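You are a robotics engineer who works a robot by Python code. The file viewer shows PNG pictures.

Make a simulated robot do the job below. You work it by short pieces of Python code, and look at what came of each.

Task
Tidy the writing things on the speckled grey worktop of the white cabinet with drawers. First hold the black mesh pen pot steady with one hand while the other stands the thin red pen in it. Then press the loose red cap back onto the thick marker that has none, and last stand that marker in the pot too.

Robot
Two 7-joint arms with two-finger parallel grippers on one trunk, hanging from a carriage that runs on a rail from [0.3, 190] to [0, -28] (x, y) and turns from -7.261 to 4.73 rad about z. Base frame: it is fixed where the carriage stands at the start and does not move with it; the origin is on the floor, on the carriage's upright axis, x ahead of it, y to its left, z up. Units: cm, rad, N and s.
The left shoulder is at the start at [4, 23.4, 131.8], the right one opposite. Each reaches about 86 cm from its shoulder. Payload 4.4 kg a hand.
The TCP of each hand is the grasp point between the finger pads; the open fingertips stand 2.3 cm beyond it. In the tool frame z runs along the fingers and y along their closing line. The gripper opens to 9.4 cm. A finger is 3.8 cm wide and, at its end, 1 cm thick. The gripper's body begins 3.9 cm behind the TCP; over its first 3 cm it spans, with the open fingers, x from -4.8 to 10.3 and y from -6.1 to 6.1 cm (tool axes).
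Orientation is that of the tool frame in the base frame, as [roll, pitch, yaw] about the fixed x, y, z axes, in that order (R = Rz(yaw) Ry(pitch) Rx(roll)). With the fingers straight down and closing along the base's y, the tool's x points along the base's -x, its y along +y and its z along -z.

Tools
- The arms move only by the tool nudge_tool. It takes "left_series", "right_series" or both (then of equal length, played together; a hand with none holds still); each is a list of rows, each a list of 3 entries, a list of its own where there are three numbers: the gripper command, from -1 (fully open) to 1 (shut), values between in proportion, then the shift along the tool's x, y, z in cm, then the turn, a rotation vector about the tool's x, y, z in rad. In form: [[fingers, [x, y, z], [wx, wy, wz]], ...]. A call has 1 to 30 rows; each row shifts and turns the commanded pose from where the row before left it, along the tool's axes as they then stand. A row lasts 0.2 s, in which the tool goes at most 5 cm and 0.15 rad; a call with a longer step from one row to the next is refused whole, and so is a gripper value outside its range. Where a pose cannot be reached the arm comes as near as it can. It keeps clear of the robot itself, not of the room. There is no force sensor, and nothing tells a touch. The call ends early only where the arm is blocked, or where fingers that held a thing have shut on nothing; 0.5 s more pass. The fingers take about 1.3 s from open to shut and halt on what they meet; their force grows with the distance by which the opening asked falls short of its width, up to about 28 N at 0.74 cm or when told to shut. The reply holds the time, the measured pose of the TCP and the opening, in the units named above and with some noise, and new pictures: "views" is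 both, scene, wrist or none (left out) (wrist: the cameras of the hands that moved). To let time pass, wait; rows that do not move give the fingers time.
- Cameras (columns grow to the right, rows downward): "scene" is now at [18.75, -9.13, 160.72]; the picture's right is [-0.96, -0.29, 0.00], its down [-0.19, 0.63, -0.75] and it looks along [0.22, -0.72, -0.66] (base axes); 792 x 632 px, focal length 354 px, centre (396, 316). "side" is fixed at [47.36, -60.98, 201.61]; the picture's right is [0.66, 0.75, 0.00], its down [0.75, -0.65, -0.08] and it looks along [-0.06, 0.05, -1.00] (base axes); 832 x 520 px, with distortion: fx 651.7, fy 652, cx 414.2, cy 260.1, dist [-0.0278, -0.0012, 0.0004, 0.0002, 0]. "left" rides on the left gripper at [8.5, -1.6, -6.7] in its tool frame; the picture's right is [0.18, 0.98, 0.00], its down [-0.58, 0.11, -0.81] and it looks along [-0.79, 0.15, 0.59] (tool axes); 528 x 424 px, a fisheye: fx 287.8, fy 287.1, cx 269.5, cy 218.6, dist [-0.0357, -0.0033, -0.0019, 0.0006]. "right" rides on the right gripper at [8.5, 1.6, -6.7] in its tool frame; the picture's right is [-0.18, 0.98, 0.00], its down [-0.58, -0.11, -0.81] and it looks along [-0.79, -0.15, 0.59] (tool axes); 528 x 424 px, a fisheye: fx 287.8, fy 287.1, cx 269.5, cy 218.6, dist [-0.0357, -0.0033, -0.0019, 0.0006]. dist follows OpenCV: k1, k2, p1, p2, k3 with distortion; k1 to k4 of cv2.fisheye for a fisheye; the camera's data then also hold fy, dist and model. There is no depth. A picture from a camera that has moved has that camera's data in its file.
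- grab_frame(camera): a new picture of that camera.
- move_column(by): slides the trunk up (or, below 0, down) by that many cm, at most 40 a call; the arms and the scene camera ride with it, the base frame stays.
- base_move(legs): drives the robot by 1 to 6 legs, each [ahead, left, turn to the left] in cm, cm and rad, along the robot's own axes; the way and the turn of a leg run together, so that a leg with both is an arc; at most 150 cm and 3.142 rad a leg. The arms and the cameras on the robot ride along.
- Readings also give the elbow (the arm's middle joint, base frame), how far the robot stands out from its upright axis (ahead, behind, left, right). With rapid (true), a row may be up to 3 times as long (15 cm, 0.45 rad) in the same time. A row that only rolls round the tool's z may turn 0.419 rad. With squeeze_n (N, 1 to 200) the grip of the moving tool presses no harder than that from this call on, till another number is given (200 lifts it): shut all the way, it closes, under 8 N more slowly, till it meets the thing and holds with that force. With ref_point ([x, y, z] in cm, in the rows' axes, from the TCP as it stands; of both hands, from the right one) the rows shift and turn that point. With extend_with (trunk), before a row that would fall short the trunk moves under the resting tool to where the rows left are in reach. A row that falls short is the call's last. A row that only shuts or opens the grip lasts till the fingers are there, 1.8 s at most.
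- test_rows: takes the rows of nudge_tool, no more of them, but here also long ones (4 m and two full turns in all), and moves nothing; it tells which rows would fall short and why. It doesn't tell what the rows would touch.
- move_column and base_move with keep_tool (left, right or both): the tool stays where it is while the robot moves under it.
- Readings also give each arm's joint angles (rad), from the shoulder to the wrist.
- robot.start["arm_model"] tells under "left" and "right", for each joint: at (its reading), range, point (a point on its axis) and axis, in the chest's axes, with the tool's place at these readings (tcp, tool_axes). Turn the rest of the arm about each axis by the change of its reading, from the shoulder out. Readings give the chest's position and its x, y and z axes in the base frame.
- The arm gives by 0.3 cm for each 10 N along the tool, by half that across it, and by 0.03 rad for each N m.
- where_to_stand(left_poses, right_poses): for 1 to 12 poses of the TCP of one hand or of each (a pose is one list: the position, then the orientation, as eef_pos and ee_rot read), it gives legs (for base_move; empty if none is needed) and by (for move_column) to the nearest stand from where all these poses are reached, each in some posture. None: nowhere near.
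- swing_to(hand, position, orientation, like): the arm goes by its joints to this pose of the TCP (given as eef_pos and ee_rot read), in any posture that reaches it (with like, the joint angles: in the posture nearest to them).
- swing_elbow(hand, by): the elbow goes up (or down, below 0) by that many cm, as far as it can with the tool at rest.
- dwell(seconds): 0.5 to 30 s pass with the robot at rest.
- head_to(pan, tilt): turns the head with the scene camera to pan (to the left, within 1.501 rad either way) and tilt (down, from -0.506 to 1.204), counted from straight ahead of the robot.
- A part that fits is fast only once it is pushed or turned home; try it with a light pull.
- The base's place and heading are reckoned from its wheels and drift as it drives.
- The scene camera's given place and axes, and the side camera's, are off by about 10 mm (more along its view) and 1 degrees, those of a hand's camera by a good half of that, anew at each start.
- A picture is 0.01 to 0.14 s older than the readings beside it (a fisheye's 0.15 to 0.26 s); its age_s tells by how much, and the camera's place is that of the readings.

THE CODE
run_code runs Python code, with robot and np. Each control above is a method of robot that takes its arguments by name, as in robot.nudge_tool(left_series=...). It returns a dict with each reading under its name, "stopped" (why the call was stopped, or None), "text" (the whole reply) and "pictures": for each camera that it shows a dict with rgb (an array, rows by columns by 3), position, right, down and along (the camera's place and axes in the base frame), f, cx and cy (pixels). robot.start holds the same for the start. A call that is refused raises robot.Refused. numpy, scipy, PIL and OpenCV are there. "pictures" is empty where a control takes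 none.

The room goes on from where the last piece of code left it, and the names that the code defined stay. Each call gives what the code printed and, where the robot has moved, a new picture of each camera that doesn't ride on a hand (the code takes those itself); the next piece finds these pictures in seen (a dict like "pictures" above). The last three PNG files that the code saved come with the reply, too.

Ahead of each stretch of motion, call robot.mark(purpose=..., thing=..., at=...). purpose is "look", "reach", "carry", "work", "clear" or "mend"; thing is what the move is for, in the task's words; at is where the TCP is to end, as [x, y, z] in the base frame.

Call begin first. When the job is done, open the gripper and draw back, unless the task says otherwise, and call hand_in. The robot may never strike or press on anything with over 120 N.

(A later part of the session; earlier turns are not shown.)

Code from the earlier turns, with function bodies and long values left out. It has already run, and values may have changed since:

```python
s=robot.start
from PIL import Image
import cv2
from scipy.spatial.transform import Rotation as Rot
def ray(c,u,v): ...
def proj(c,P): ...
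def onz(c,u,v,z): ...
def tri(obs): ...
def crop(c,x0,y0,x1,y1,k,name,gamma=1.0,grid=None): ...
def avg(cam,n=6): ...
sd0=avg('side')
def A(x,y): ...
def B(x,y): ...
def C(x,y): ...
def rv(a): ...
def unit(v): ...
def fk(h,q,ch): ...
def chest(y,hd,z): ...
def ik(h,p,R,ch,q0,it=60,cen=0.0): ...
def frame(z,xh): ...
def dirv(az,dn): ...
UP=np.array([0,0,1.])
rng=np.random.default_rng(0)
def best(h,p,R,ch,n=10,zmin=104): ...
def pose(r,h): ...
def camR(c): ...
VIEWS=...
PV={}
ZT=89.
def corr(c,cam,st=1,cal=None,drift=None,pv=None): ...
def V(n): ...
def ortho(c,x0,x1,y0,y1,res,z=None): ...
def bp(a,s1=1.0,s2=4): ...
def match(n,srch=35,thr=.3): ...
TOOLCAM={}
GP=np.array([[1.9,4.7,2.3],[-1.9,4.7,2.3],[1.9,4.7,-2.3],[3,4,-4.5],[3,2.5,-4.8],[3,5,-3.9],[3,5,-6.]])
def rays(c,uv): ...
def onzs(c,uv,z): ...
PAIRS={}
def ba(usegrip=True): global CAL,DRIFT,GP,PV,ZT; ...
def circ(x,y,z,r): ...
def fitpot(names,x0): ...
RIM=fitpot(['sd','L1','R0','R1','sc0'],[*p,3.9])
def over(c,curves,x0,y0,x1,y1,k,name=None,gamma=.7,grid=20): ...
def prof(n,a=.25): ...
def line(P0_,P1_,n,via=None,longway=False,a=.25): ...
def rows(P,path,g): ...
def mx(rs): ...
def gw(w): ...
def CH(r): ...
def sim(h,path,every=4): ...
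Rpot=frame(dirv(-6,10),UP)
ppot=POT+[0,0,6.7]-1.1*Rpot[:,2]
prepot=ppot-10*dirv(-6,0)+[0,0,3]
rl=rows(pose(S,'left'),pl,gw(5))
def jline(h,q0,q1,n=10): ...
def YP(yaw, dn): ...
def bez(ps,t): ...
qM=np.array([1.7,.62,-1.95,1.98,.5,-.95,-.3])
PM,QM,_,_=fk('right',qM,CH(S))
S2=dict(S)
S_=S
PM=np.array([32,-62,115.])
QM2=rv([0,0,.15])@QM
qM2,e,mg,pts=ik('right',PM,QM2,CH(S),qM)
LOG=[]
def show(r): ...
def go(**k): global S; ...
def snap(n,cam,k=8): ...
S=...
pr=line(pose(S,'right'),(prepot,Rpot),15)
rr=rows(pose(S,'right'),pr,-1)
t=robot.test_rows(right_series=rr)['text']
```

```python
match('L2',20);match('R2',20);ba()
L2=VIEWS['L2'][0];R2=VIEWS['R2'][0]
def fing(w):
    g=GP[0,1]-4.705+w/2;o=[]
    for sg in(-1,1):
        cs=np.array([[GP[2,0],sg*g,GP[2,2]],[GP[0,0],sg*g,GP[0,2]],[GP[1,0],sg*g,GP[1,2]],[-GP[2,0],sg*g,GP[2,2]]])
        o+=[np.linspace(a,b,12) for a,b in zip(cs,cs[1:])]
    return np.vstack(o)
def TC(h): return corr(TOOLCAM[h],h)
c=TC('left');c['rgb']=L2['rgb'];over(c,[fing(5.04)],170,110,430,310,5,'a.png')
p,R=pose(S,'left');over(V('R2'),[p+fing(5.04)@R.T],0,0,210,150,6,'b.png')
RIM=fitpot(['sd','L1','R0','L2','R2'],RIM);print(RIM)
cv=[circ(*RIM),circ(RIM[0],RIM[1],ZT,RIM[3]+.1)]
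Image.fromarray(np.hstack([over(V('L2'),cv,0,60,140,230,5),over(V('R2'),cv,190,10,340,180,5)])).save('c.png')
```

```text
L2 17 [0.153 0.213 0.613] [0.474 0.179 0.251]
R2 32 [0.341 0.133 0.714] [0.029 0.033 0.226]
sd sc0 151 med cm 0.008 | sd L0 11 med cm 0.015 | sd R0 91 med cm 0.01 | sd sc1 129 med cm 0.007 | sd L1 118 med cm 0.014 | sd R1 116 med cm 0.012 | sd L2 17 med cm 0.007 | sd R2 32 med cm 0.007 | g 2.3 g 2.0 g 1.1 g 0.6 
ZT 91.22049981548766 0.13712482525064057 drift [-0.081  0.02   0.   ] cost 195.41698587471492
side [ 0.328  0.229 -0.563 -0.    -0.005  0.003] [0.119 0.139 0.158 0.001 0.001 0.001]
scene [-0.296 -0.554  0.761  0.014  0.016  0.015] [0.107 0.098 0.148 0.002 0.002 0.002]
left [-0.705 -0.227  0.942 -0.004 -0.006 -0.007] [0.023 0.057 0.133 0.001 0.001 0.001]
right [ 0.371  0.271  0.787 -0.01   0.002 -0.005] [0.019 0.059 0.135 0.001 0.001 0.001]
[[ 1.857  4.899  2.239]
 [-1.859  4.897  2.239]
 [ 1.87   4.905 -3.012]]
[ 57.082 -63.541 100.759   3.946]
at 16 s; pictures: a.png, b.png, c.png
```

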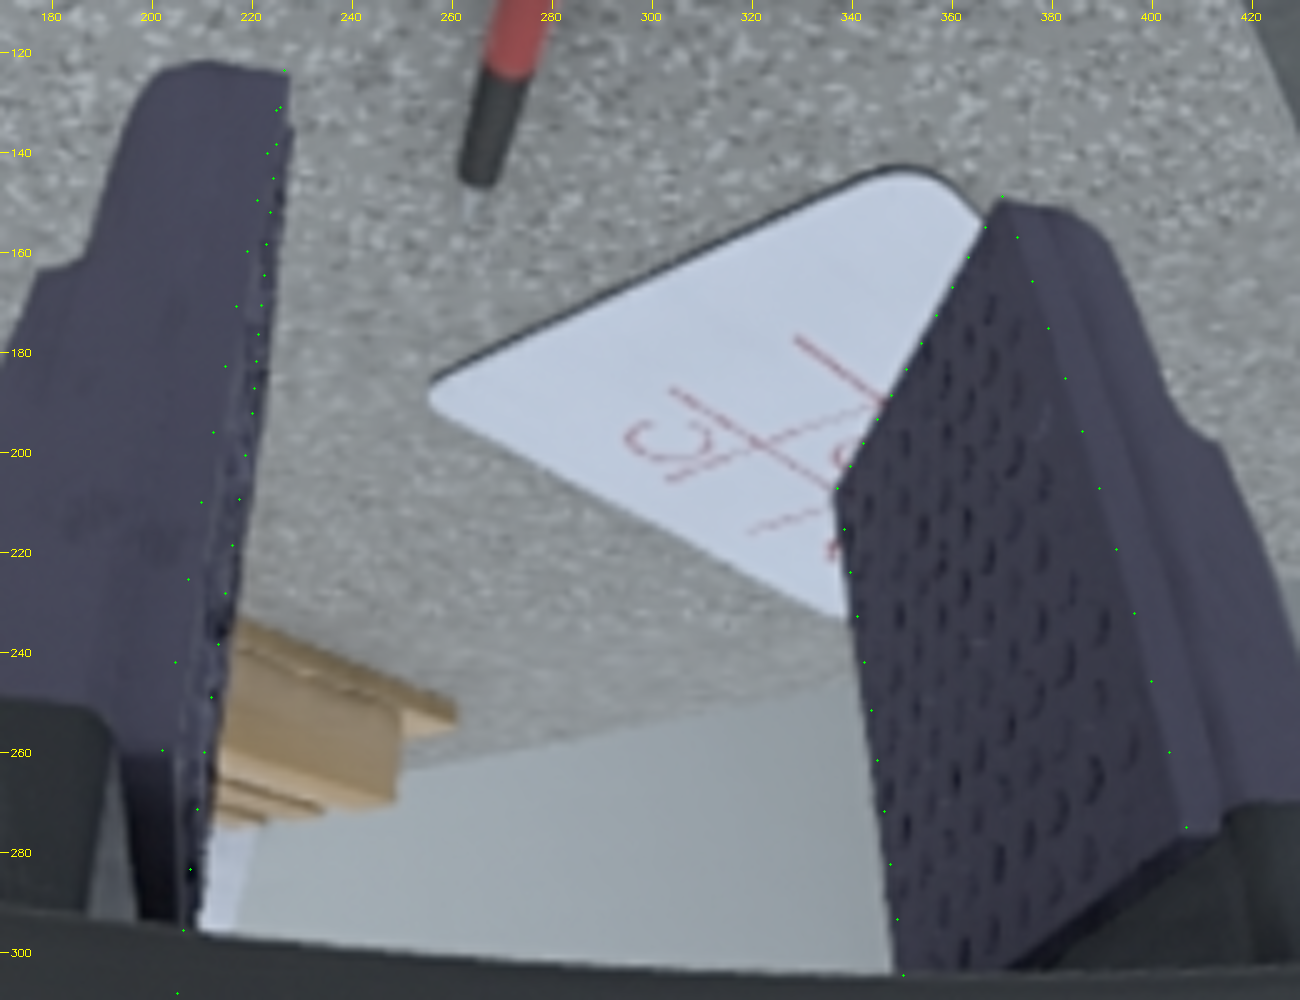

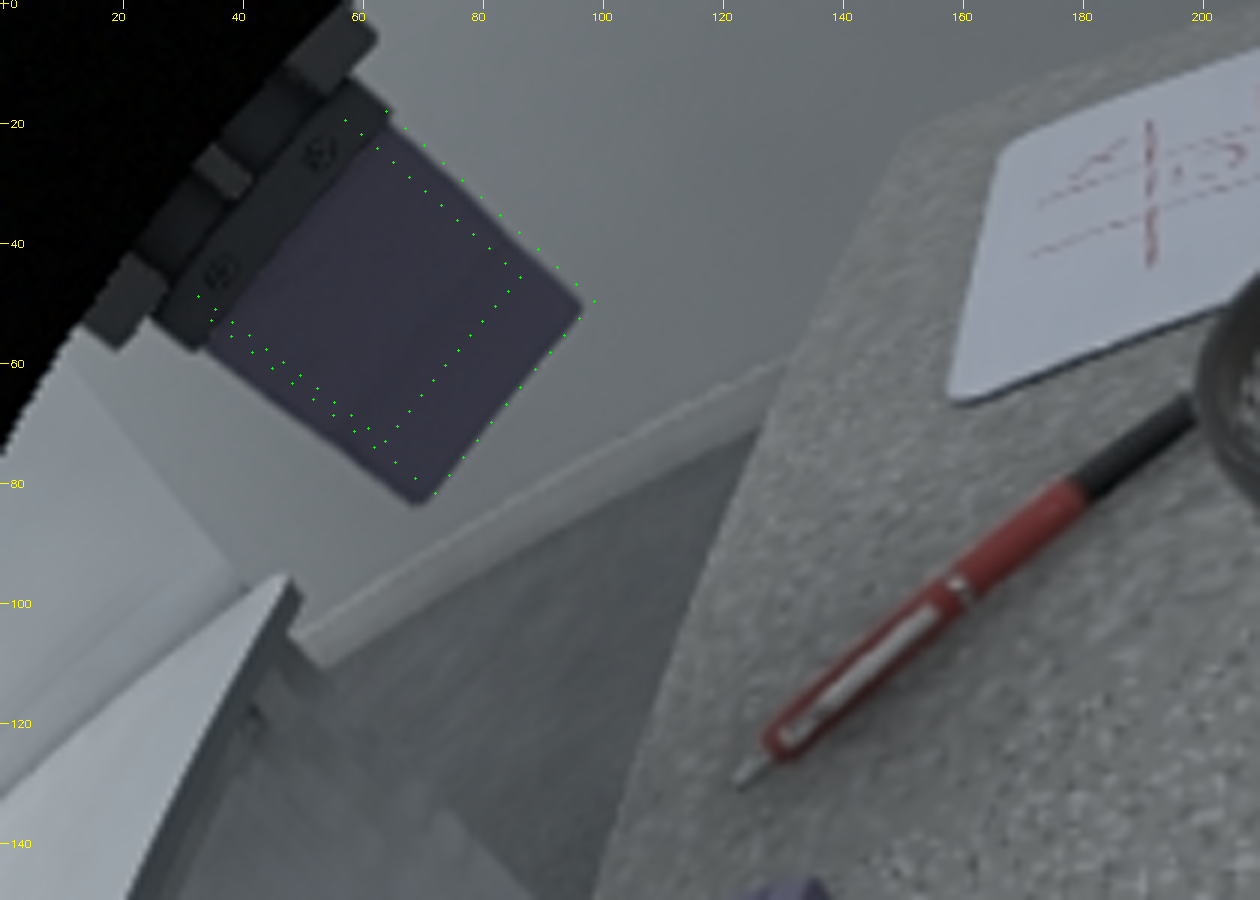

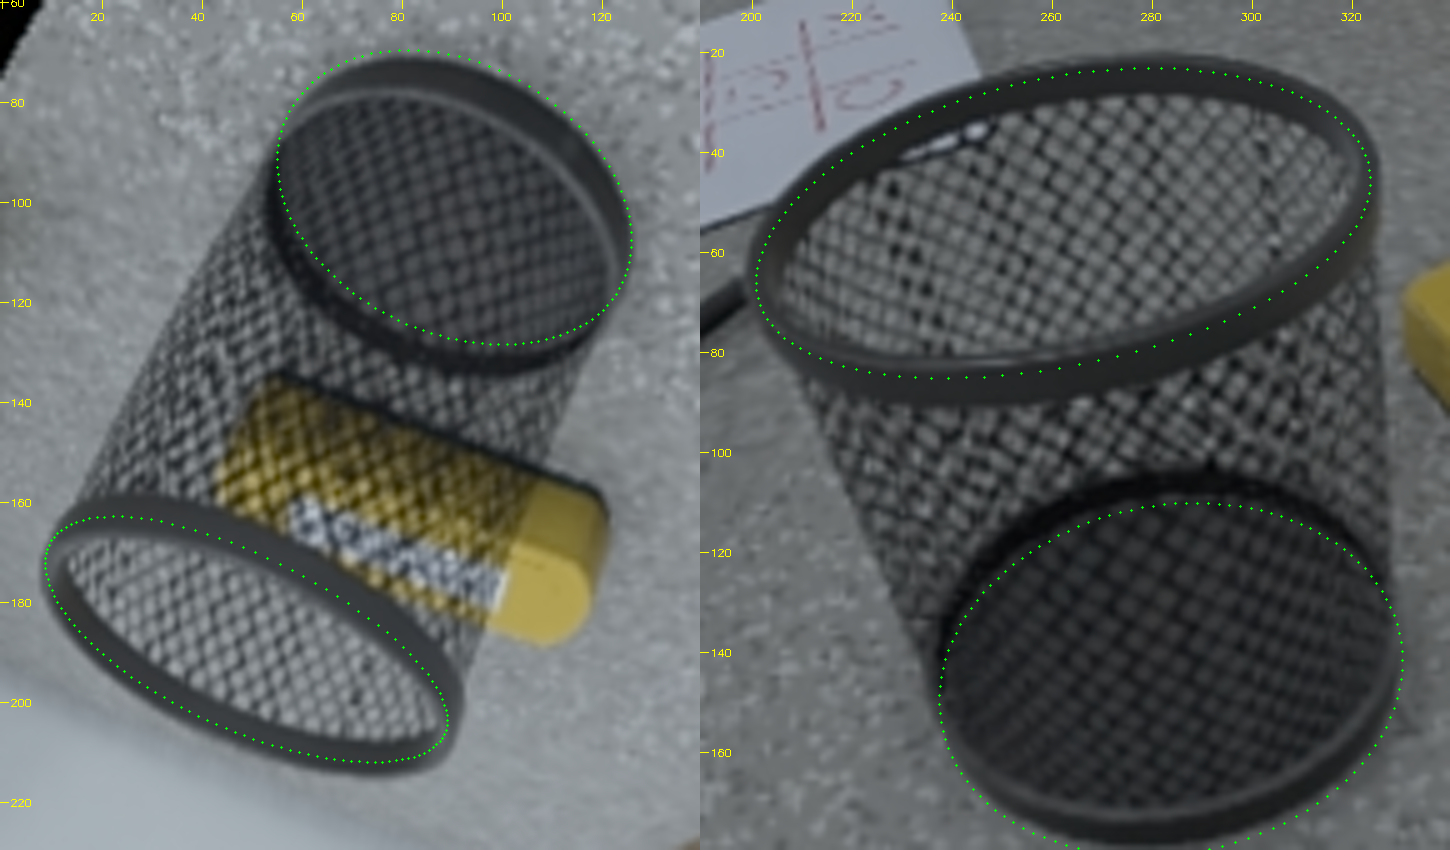

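```python
ptop,e1=tri([(V('L2'),294,44.5),(V('R2'),128.5,124.8),(V('sd'),*C(1133,201))])
pg,e2=tri([(V('L2'),270.5,123.7),(V('R2'),180,81.5),(V('sd'),*C(1080,541))])
print(ptop,e1,pg,e2)
ptip=onz(V('sd'),*C(1052,724),ZT+.5);print(ptip,np.linalg.norm(ptip-ptop))
pd=pg-ptop;pd[2]=0;pd=unit(pd);paz=np.degrees(np.arctan2(pd[1],pd[0]));print(paz)
Rpen=frame(dirv(paz,84),-UP)
corner=ptop-0.4*pd;corner[2]=ZT+.12
ppen=corner-Rpen@[1.9,0,2.3];print(ppen)
POT=np.array([RIM[0]+.05,RIM[1],ZT])
ppot=POT+[0,0,6.5]-1.15*Rpot[:,2]
n=10
pr=line(pose(S,'right'),(ppot,Rpot),n,via=ppot-6*dirv(-6,0)+[0,0,.5]);rr=rows(pose(S,'right'),pr,-1)
pl=line(pose(S,'left'),(ppen+[0,0,2.5],Rpen),n);rl=rows(pose(S,'left'),pl,gw(3.5))
t=robot.test_rows(left_series=rl,right_series=rr)['text'];print(t,mx(rr),mx(rl))
assert 'short' not in t and max(e1+e2)<.3
robot.mark(purpose='reach',thing='black mesh pen pot',at=ppot.tolist())
go(left_series=rl,right_series=rr)
print(ppot,ppen+[0,0,2.5])
crop(snap('L3','left'),0,0,528,424,2,'a.png',0.8);snap('R3','right')
over(V('R3'),cv,0,0,528,424,2,'b.png')
```

```text
[ 65.73  -46.657  91.715] [0.06, 0.05, 0.08] [ 70.855 -53.079  91.793] [0.1, 0.09, 0.1]
[ 73.61  -56.371  91.72 ] 12.508159309342412
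-51.40407125915408
[ 66.509 -47.634  93.827]
every row is in reach (np.float64(1.4), np.float64(0.001)) (np.float64(1.03), np.float64(0.013))
t 18.3 stopped None
  left [66.5, -47.63, 96.52] [-3.137, 0.102, 2.241] 3.56 [1.204, 0.545, -1.435, 1.028, 1.293, -1.265, 0.391] [53.4, -16.83, 120.18]
  right [56.07, -63.22, 97.72] [3.125, -1.394, -0.086] 9.41 [1.23, -0.003, -2.039, 0.84, -0.997, -0.442, -0.454] [12.83, -61.62, 118.08]
  chest [-0.02, -19.64, 131.81] {"left joints allow a turn about the tool's z of": [3.316, -2.618], "right joints allow a turn about the tool's z of": [6.283, -2.793]}
[ 56.005 -63.423  97.92 ] [ 66.509 -47.634  96.327]
at 18 s; pictures: scene, side, a.png, b.png
```

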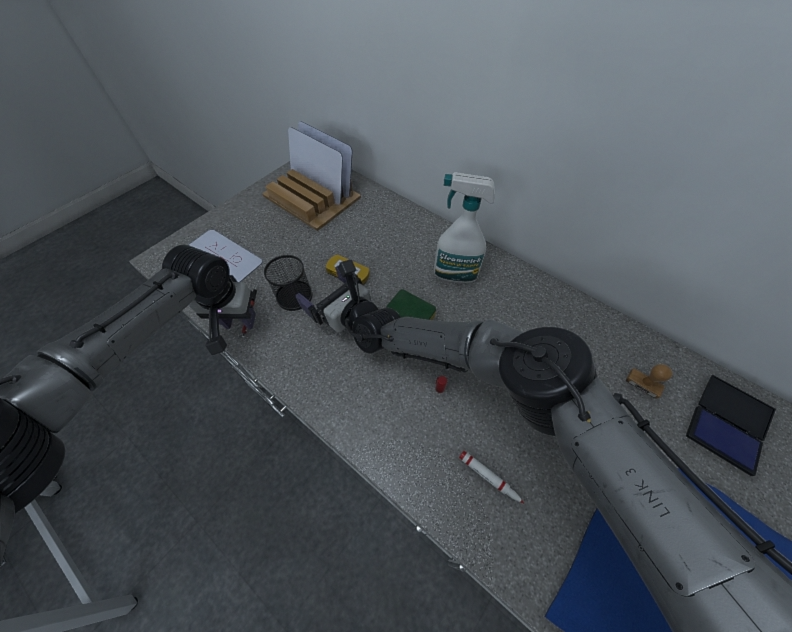

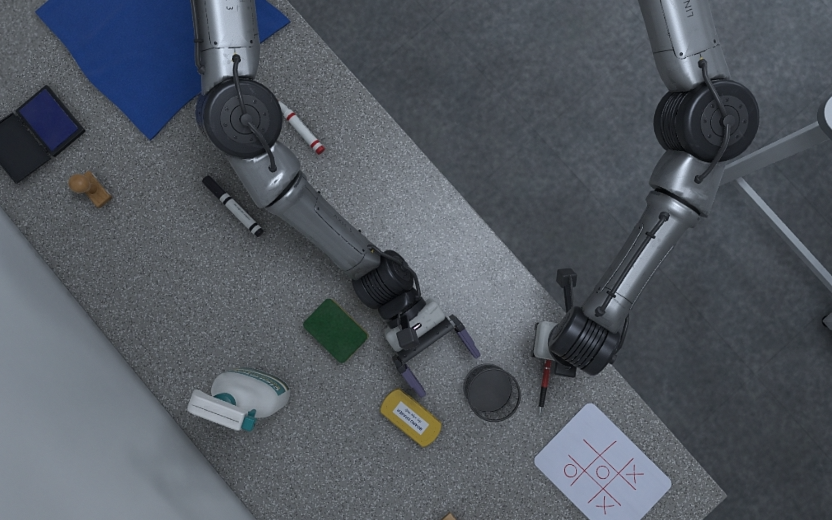

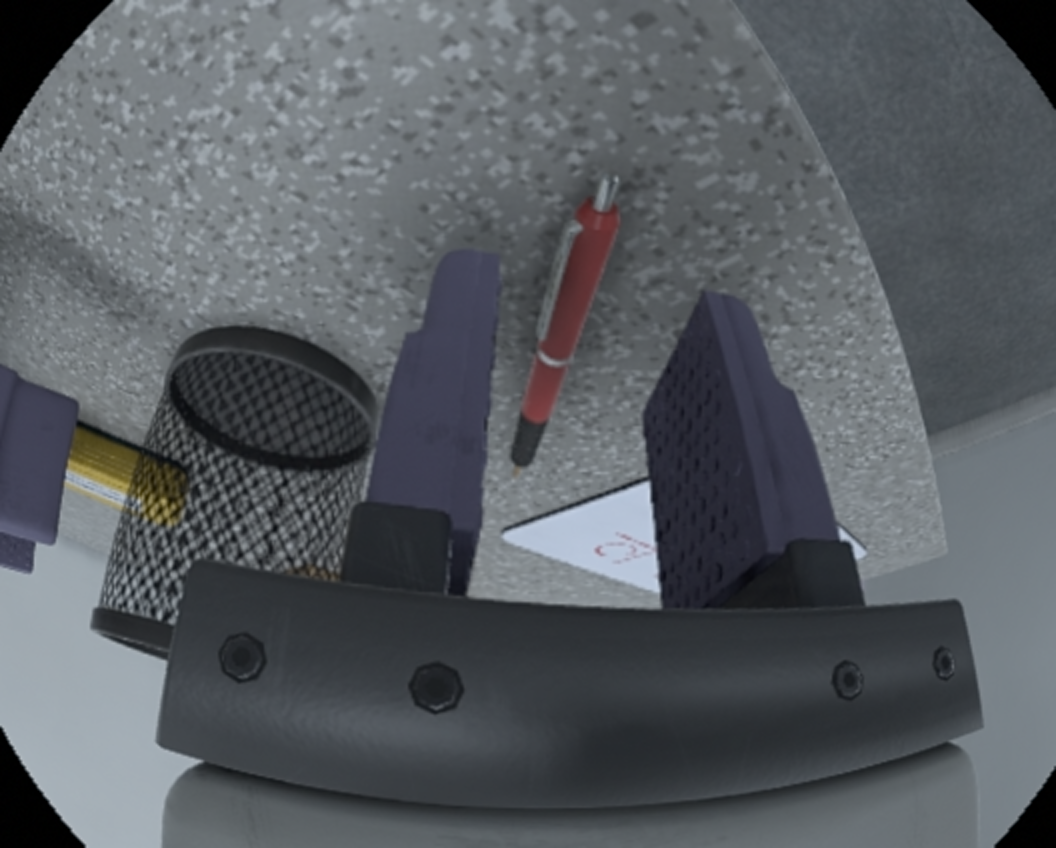

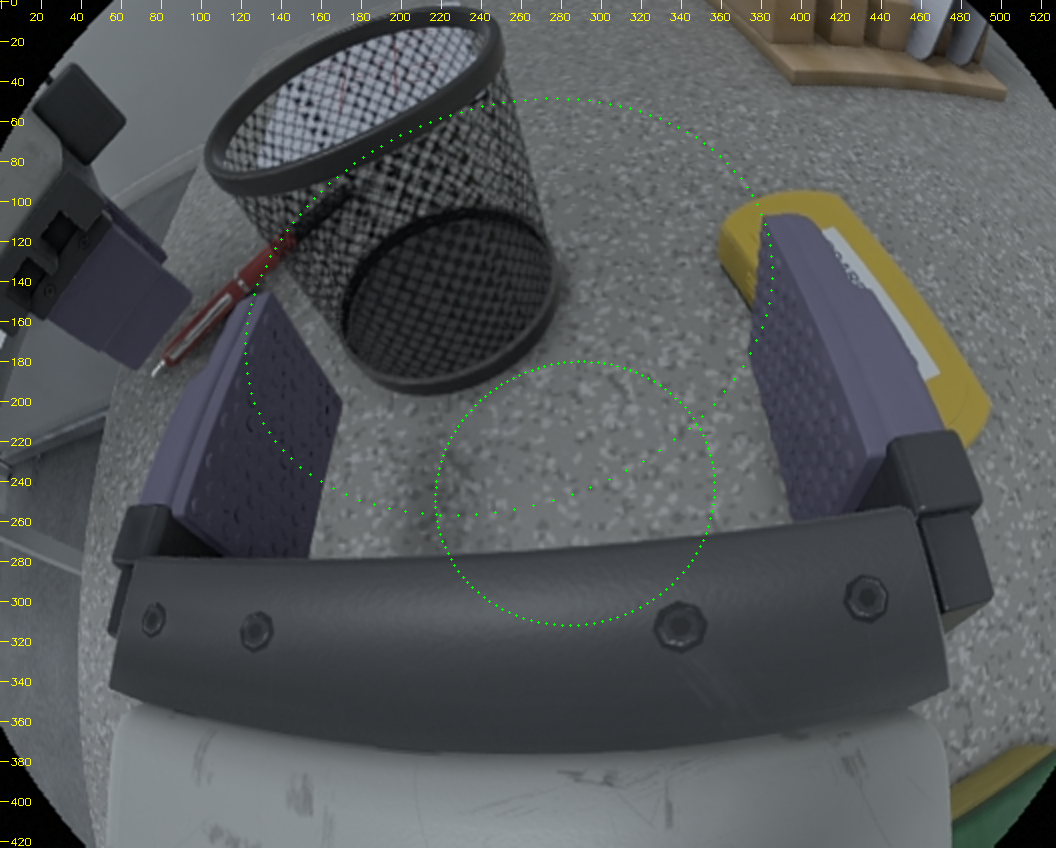

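```python
snap('sc3','scene');sd3=avg('side')
VIEWS['sd']=(dict(sd0),'side',0)
match('L3',15);match('R3',15);match('sc3',15)
def pairm(a,b,step=1.5,w=20,srch=12,res=.06,thr=.6,dmax=32):
    ca,cb=V(a),V(b);ext=(-10,100,-95,-40,res)
    A_=bp(ortho(ca,*ext),1.3,5);B_=bp(ortho(cb,*ext),1.3,5);ua=[];ub=[];ds=[]
    for x in np.arange(-5,95,step):
        for y in np.arange(-90,-43.5,step):
            P=np.array([x,y,ZT])
            if min(np.linalg.norm(P-ca['position']),np.linalg.norm(P-cb['position']))>dmax: continue
            i=int(round((x-ext[0])/res));j=int(round((y-ext[2])/res));P=np.array([ext[0]+i*res,ext[2]+j*res,ZT])
            T=A_[j-w:j+w+1,i-w:i+w+1];I=B_[j-w-srch:j+w+srch+1,i-w-srch:i+w+srch+1]
            if min(T.std(),I.std())<3e-3 or np.abs(T).max()>4.2*T.std() or T.std()>.1: continue
            m=cv2.matchTemplate(I,T,cv2.TM_CCOEFF_NORMED);_,m_,_,(u,v)=cv2.minMaxLoc(m)
            if m_<thr or min(u,v)<1 or max(u,v)>=2*srch: continue
            m2=m.copy();m2[max(0,v-5):v+6,max(0,u-5):u+6]=0
            if m2.max()>m_*.55: continue
            dx=u-srch+.5*(m[v,u-1]-m[v,u+1])/(m[v,u-1]-2*m_+m[v,u+1]);dy=v-srch+.5*(m[v-1,u]-m[v+1,u])/(m[v-1,u]-2*m_+m[v+1,u])
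            ua.append(proj(ca,P)[0]);ub.append(proj(cb,P+[dx*res,dy*res,0])[0]);ds.append([dx*res,dy*res])
    k=rng.permutation(len(ua))[:120];PAIRS[(a,b)]=(np.array(ua)[k],np.array(ub)[k]);print(a,b,len(ua),np.median(ds,0) if ds else '')
for a,b in [('L2','L3'),('R2','R3'),('L2','R2'),('L1','L2'),('L1','R2'),('sc1','L2'),('sc1','R2'),('R0','L3')]: pairm(a,b)
ba()
RIM0=RIM.copy()
c3=corr(sd3,'side');p=onz(c3,492,392,RIM[2])
VIEWS['tmp']=(sd3,'side',0);RIM=fitpot(['tmp','sc3','R3'],[*p,3.94]);del VIEWS['tmp'];print(RIM0,RIM,np.linalg.norm(RIM[:2]-RIM0[:2]))
cv=[circ(*RIM),circ(RIM[0],RIM[1],ZT,RIM[3]+.05)]
Image.fromarray(np.hstack([over(V('L3'),cv,30,140,230,350,4),over(V('R3'),cv,90,0,290,210,4)])).save('a.png')
print({k:PV[k] for k in ['L2','L3','R2','R3']})
```

```text
L3 5 [0.332 0.015 0.668] [0.006 0.007 0.206]
R3 17 [ 0.015 -0.075  0.848] [0.037 0.066 0.22 ]
sc3 137 [ 0.027 -0.071  0.834] [0.014 0.022 0.169]
L2 L3 50 [0.347 0.016]
R2 R3 80 [ 0.027 -0.034]
L2 R2 85 [-0.008 -0.001]
L1 L2 52 [ 0.004 -0.027]
L1 R2 88 [ 0.004 -0.014]
sc1 L2 47 [ 0.012 -0.003]
sc1 R2 42 [ 0.001 -0.004]
R0 L3 28 [0.332 0.013]
sd sc0 151 med cm 0.008 | sd L0 11 med cm 0.015 | sd R0 91 med cm 0.011 | sd sc1 129 med cm 0.006 | sd L1 118 med cm 0.016 | sd R1 116 med cm 0.012 | sd L2 17 med cm 0.012 | sd R2 32 med cm 0.007 | sd L3 5 med cm 0.011 | sd R3 17 med cm 0.008 | sd sc3 137 med cm 0.007 | L2 L3 50 med cm 0.004 | R2 R3 80 med cm 0.006 | L2 R2 85 med cm 0.005 | L1 L2 52 med cm 0.01 | L1 R2 88 med cm 0.009 | sc1 L2 47 med cm 0.007 | sc1 R2 42 med cm 0.007 | R0 L3 28 med cm 0.014 | g 2.3 g 2.0 g 1.1 g 0.6 
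ZT 91.12633562336482 0.10492688900272948 drift [-0.029  0.028  0.   ] cost 262.37124255158466
side [ 0.398  0.398 -0.659  0.    -0.005  0.003] [0.098 0.112 0.138 0.001 0.001 0.001]
scene [-0.338 -0.546  0.742  0.014  0.016  0.015] [0.088 0.078 0.132 0.001 0.001 0.001]
left [-0.691 -0.246  1.003 -0.004 -0.007 -0.007] [0.021 0.048 0.112 0.001 0.001 0.001]
right [ 0.365  0.251  0.849 -0.01   0.002 -0.005] [0.017 0.049 0.114 0.001 0.001 0.001]
[[ 1.849  4.875  2.252]
 [-1.85   4.874  2.253]
 [ 1.862  4.88  -2.974]]
[ 57.082 -63.541 100.759   3.946] [ 64.71  -60.248 100.773   3.951] 8.308524374914228
{'L2': array([ 0.089, -0.019, -0.069, -0.   , -0.001, -0.   ]), 'L3': array([-0.179, -0.024, -0.083, -0.001,  0.002, -0.001]), 'R2': array([-0.029, -0.095, -0.005,  0.   ,  0.001, -0.001]), 'R3': array([-0.065,  0.073,  0.043, -0.001, -0.   ,  0.   ])}
at 18 s; pictures: a.png
```

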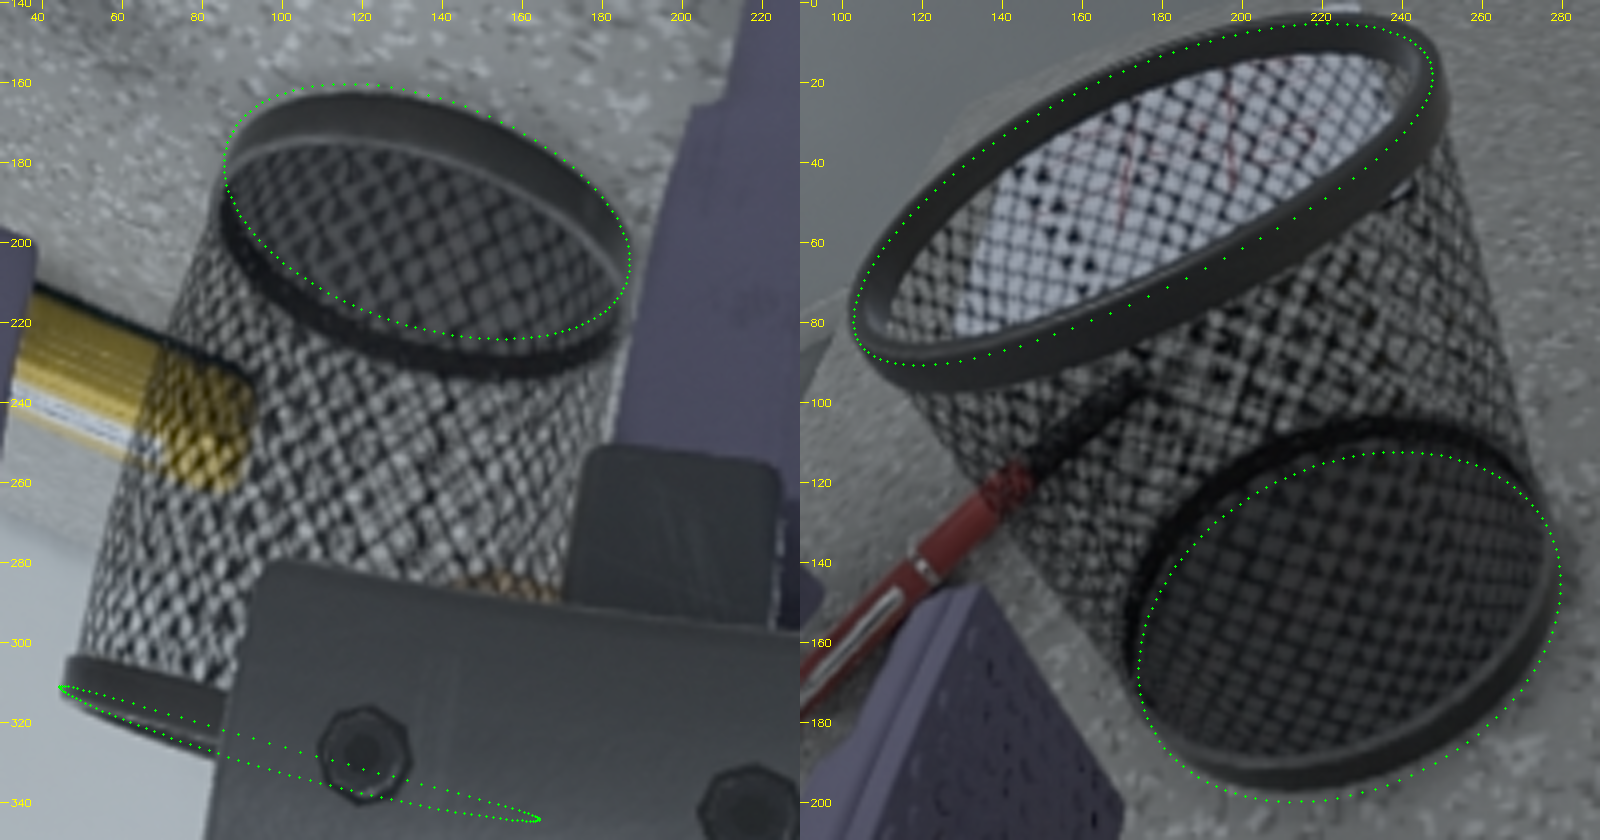

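```python
def vpose(n):
    c=V(n);t=TC(VIEWS[n][1]);R=c['R']@t['R'].T;return c['position']-R@t['position'],R
print(vpose('L3')[0],pose(S,'left')[0],vpose('R3')[0],pose(S,'right')[0])
ptop,e1=tri([(V('L2'),294,44.5),(V('R2'),128.5,124.8),(V('sd'),*C(1133,201)),(V('L3'),299,106.5)])
pg,e2=tri([(V('L2'),270.5,123.7),(V('R2'),180,81.5),(V('sd'),*C(1080,541)),(V('L3'),268,206.5)])
ptip,e3=tri([(V('sd'),*C(1052,724)),(V('L3'),257,238)])
print(ptop,e1,pg,e2,ptip,e3,np.linalg.norm(ptip-ptop))
p,R=vpose('L3');print(R.T@(ptop-p),R.T@(pg-p),(p+R@GP[0]*1)[2]-ZT)
over(V('L3'),[np.linspace(ptop,ptip,20),p+fing(3.56)@R.T],220,80,380,260,6,'a.png')
```

```text
[ 66.525 -47.648  96.546] [ 66.5  -47.63  96.52] [ 56.237 -63.161  97.676] [ 56.07 -63.22  97.72]
[ 65.877 -46.692  91.677] [0.04, 0.07, 0.09, 0.07] [ 71.04  -53.092  91.687] [0.11, 0.09, 0.1, 0.06] [ 73.69  -56.431  91.896] [0.02, 0.02] 12.486723396020423
[1.637 0.102 4.728] [-6.545  0.167  5.547] 2.976225833381804
at 18 s; pictures: a.png
```

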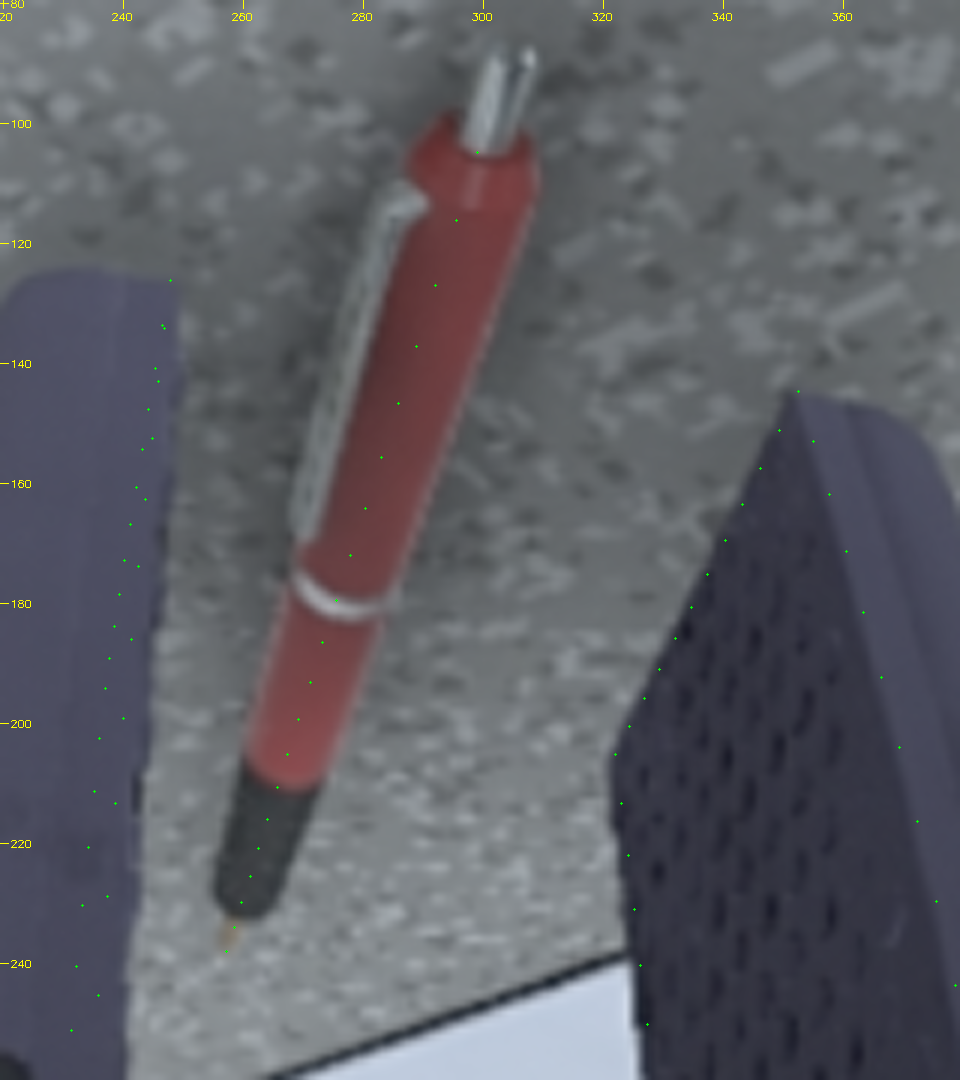

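```python
p,R=pose(S,'left');tgt=p+[0,0,-2.82]+.05*R[:,1]
rl=rows((p,R),line((p,R),(tgt,R),5),gw(2.6))
robot.mark(purpose='reach',thing='thin red pen',at=tgt.tolist())
go(left_series=rl)
snap('L4','left');pairm('L3','L4',step=1.);pairm('L2','L4',step=1.);ba()
p,R=vpose('L4');print(p,R.T@(ptop-p),R.T@(pg-p),(p+R@[1.9,0,2.3])[2]-ZT)
over(V('L4'),[np.linspace(ptop,ptip,20),p+fing(S['left_width'])@R.T],180,80,400,280,5,'a.png')
```

```text
t 19.7 stopped None
  left [66.64, -47.56, 93.82] [-3.137, 0.102, 2.241] 2.62 [1.164, 0.515, -1.433, 0.962, 1.283, -1.22, 0.358] [52.76, -17.69, 118.62]
  right [56.06, -63.23, 97.72] [3.122, -1.391, -0.084] 9.41 [1.23, -0.003, -2.039, 0.84, -0.995, -0.443, -0.454] [12.83, -61.62, 118.08]
  chest [-0.02, -19.64, 131.81] {"left joints allow a turn about the tool's z of": [3.316, -2.618]}
L3 L4 138 [-0.011 -0.051]
L2 L4 109 [ 0.    -0.045]
sd sc0 151 med cm 0.008 | sd L0 11 med cm 0.015 | sd R0 91 med cm 0.011 | sd sc1 129 med cm 0.006 | sd L1 118 med cm 0.016 | sd R1 116 med cm 0.012 | sd L2 17 med cm 0.012 | sd R2 32 med cm 0.007 | sd L3 5 med cm 0.01 | sd R3 17 med cm 0.008 | sd sc3 137 med cm 0.007 | L2 L3 50 med cm 0.003 | R2 R3 80 med cm 0.006 | L2 R2 85 med cm 0.005 | L1 L2 52 med cm 0.01 | L1 R2 88 med cm 0.009 | sc1 L2 47 med cm 0.007 | sc1 R2 42 med cm 0.007 | R0 L3 28 med cm 0.014 | L3 L4 120 med cm 0.002 | L2 L4 109 med cm 0.003 | g 2.3 g 2.0 g 1.2 g 0.6 
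ZT 91.13335157933751 0.09860047642062165 drift [-0.031  0.024  0.   ] cost 272.95172112660947
side [ 0.398  0.395 -0.646  0.    -0.005  0.003] [0.097 0.111 0.135 0.001 0.001 0.001]
scene [-0.336 -0.547  0.748  0.014  0.016  0.015] [0.087 0.077 0.131 0.001 0.001 0.001]
left [-0.69  -0.243  1.002 -0.004 -0.007 -0.007] [0.021 0.047 0.109 0.001 0.001 0.001]
right [ 0.365  0.252  0.848 -0.01   0.002 -0.005] [0.017 0.048 0.11  0.001 0.001 0.001]
[[ 1.849  4.876  2.252]
 [-1.85   4.874  2.253]
 [ 1.861  4.881 -2.975]]
[ 66.692 -47.485  93.821] [ 1.338 -0.138  2.02 ] [-6.844 -0.075  2.839] 0.20763577492313345
at 20 s; pictures: scene, side, a.png
```

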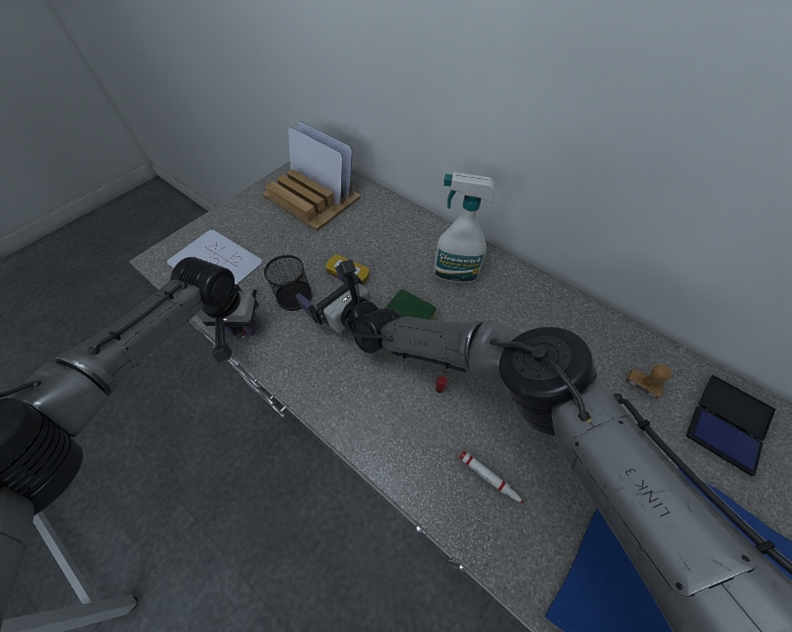

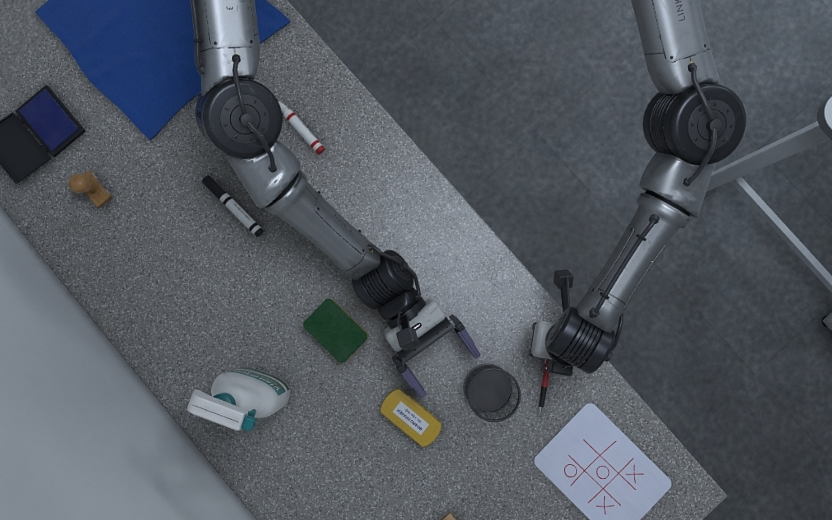

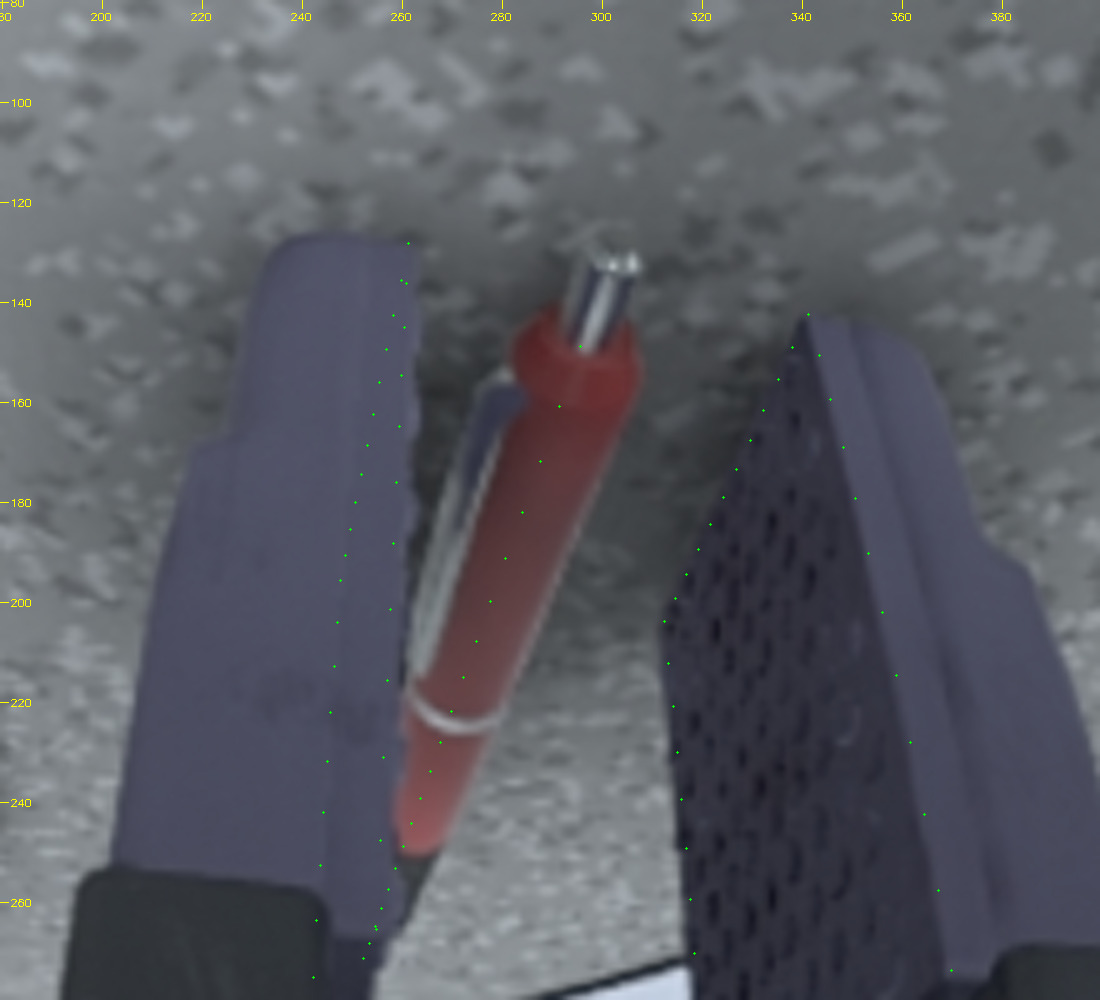

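```python
go(left_series=[[1,[0,-.12,.15],[0,0,0]],[1,[0,0,0],[0,0,0]],[1,[0,0,0],[0,0,0]],[1,[0,0,0],[0,0,0]]],squeeze_n=14)
c=avg('left');crop(c,180,80,400,280,5,'a.png',.7,20);crop(avg('right'),0,0,528,424,2,'b.png',.7)
```

```text
t 20.8 stopped None
  left [66.58, -47.59, 93.56] [-3.137, 0.102, 2.241] 1.16 [1.162, 0.511, -1.433, 0.958, 1.281, -1.218, 0.36] [52.76, -17.47, 118.67]
  right [56.06, -63.23, 97.72] [3.122, -1.391, -0.084] 9.41 [1.23, -0.003, -2.039, 0.84, -0.995, -0.443, -0.454] [12.83, -61.62, 118.08]
  chest [-0.02, -19.65, 131.81] {"left joints allow a turn about the tool's z of": [3.316, -2.618]}
at 21 s; pictures: scene, side, a.png, b.png
```

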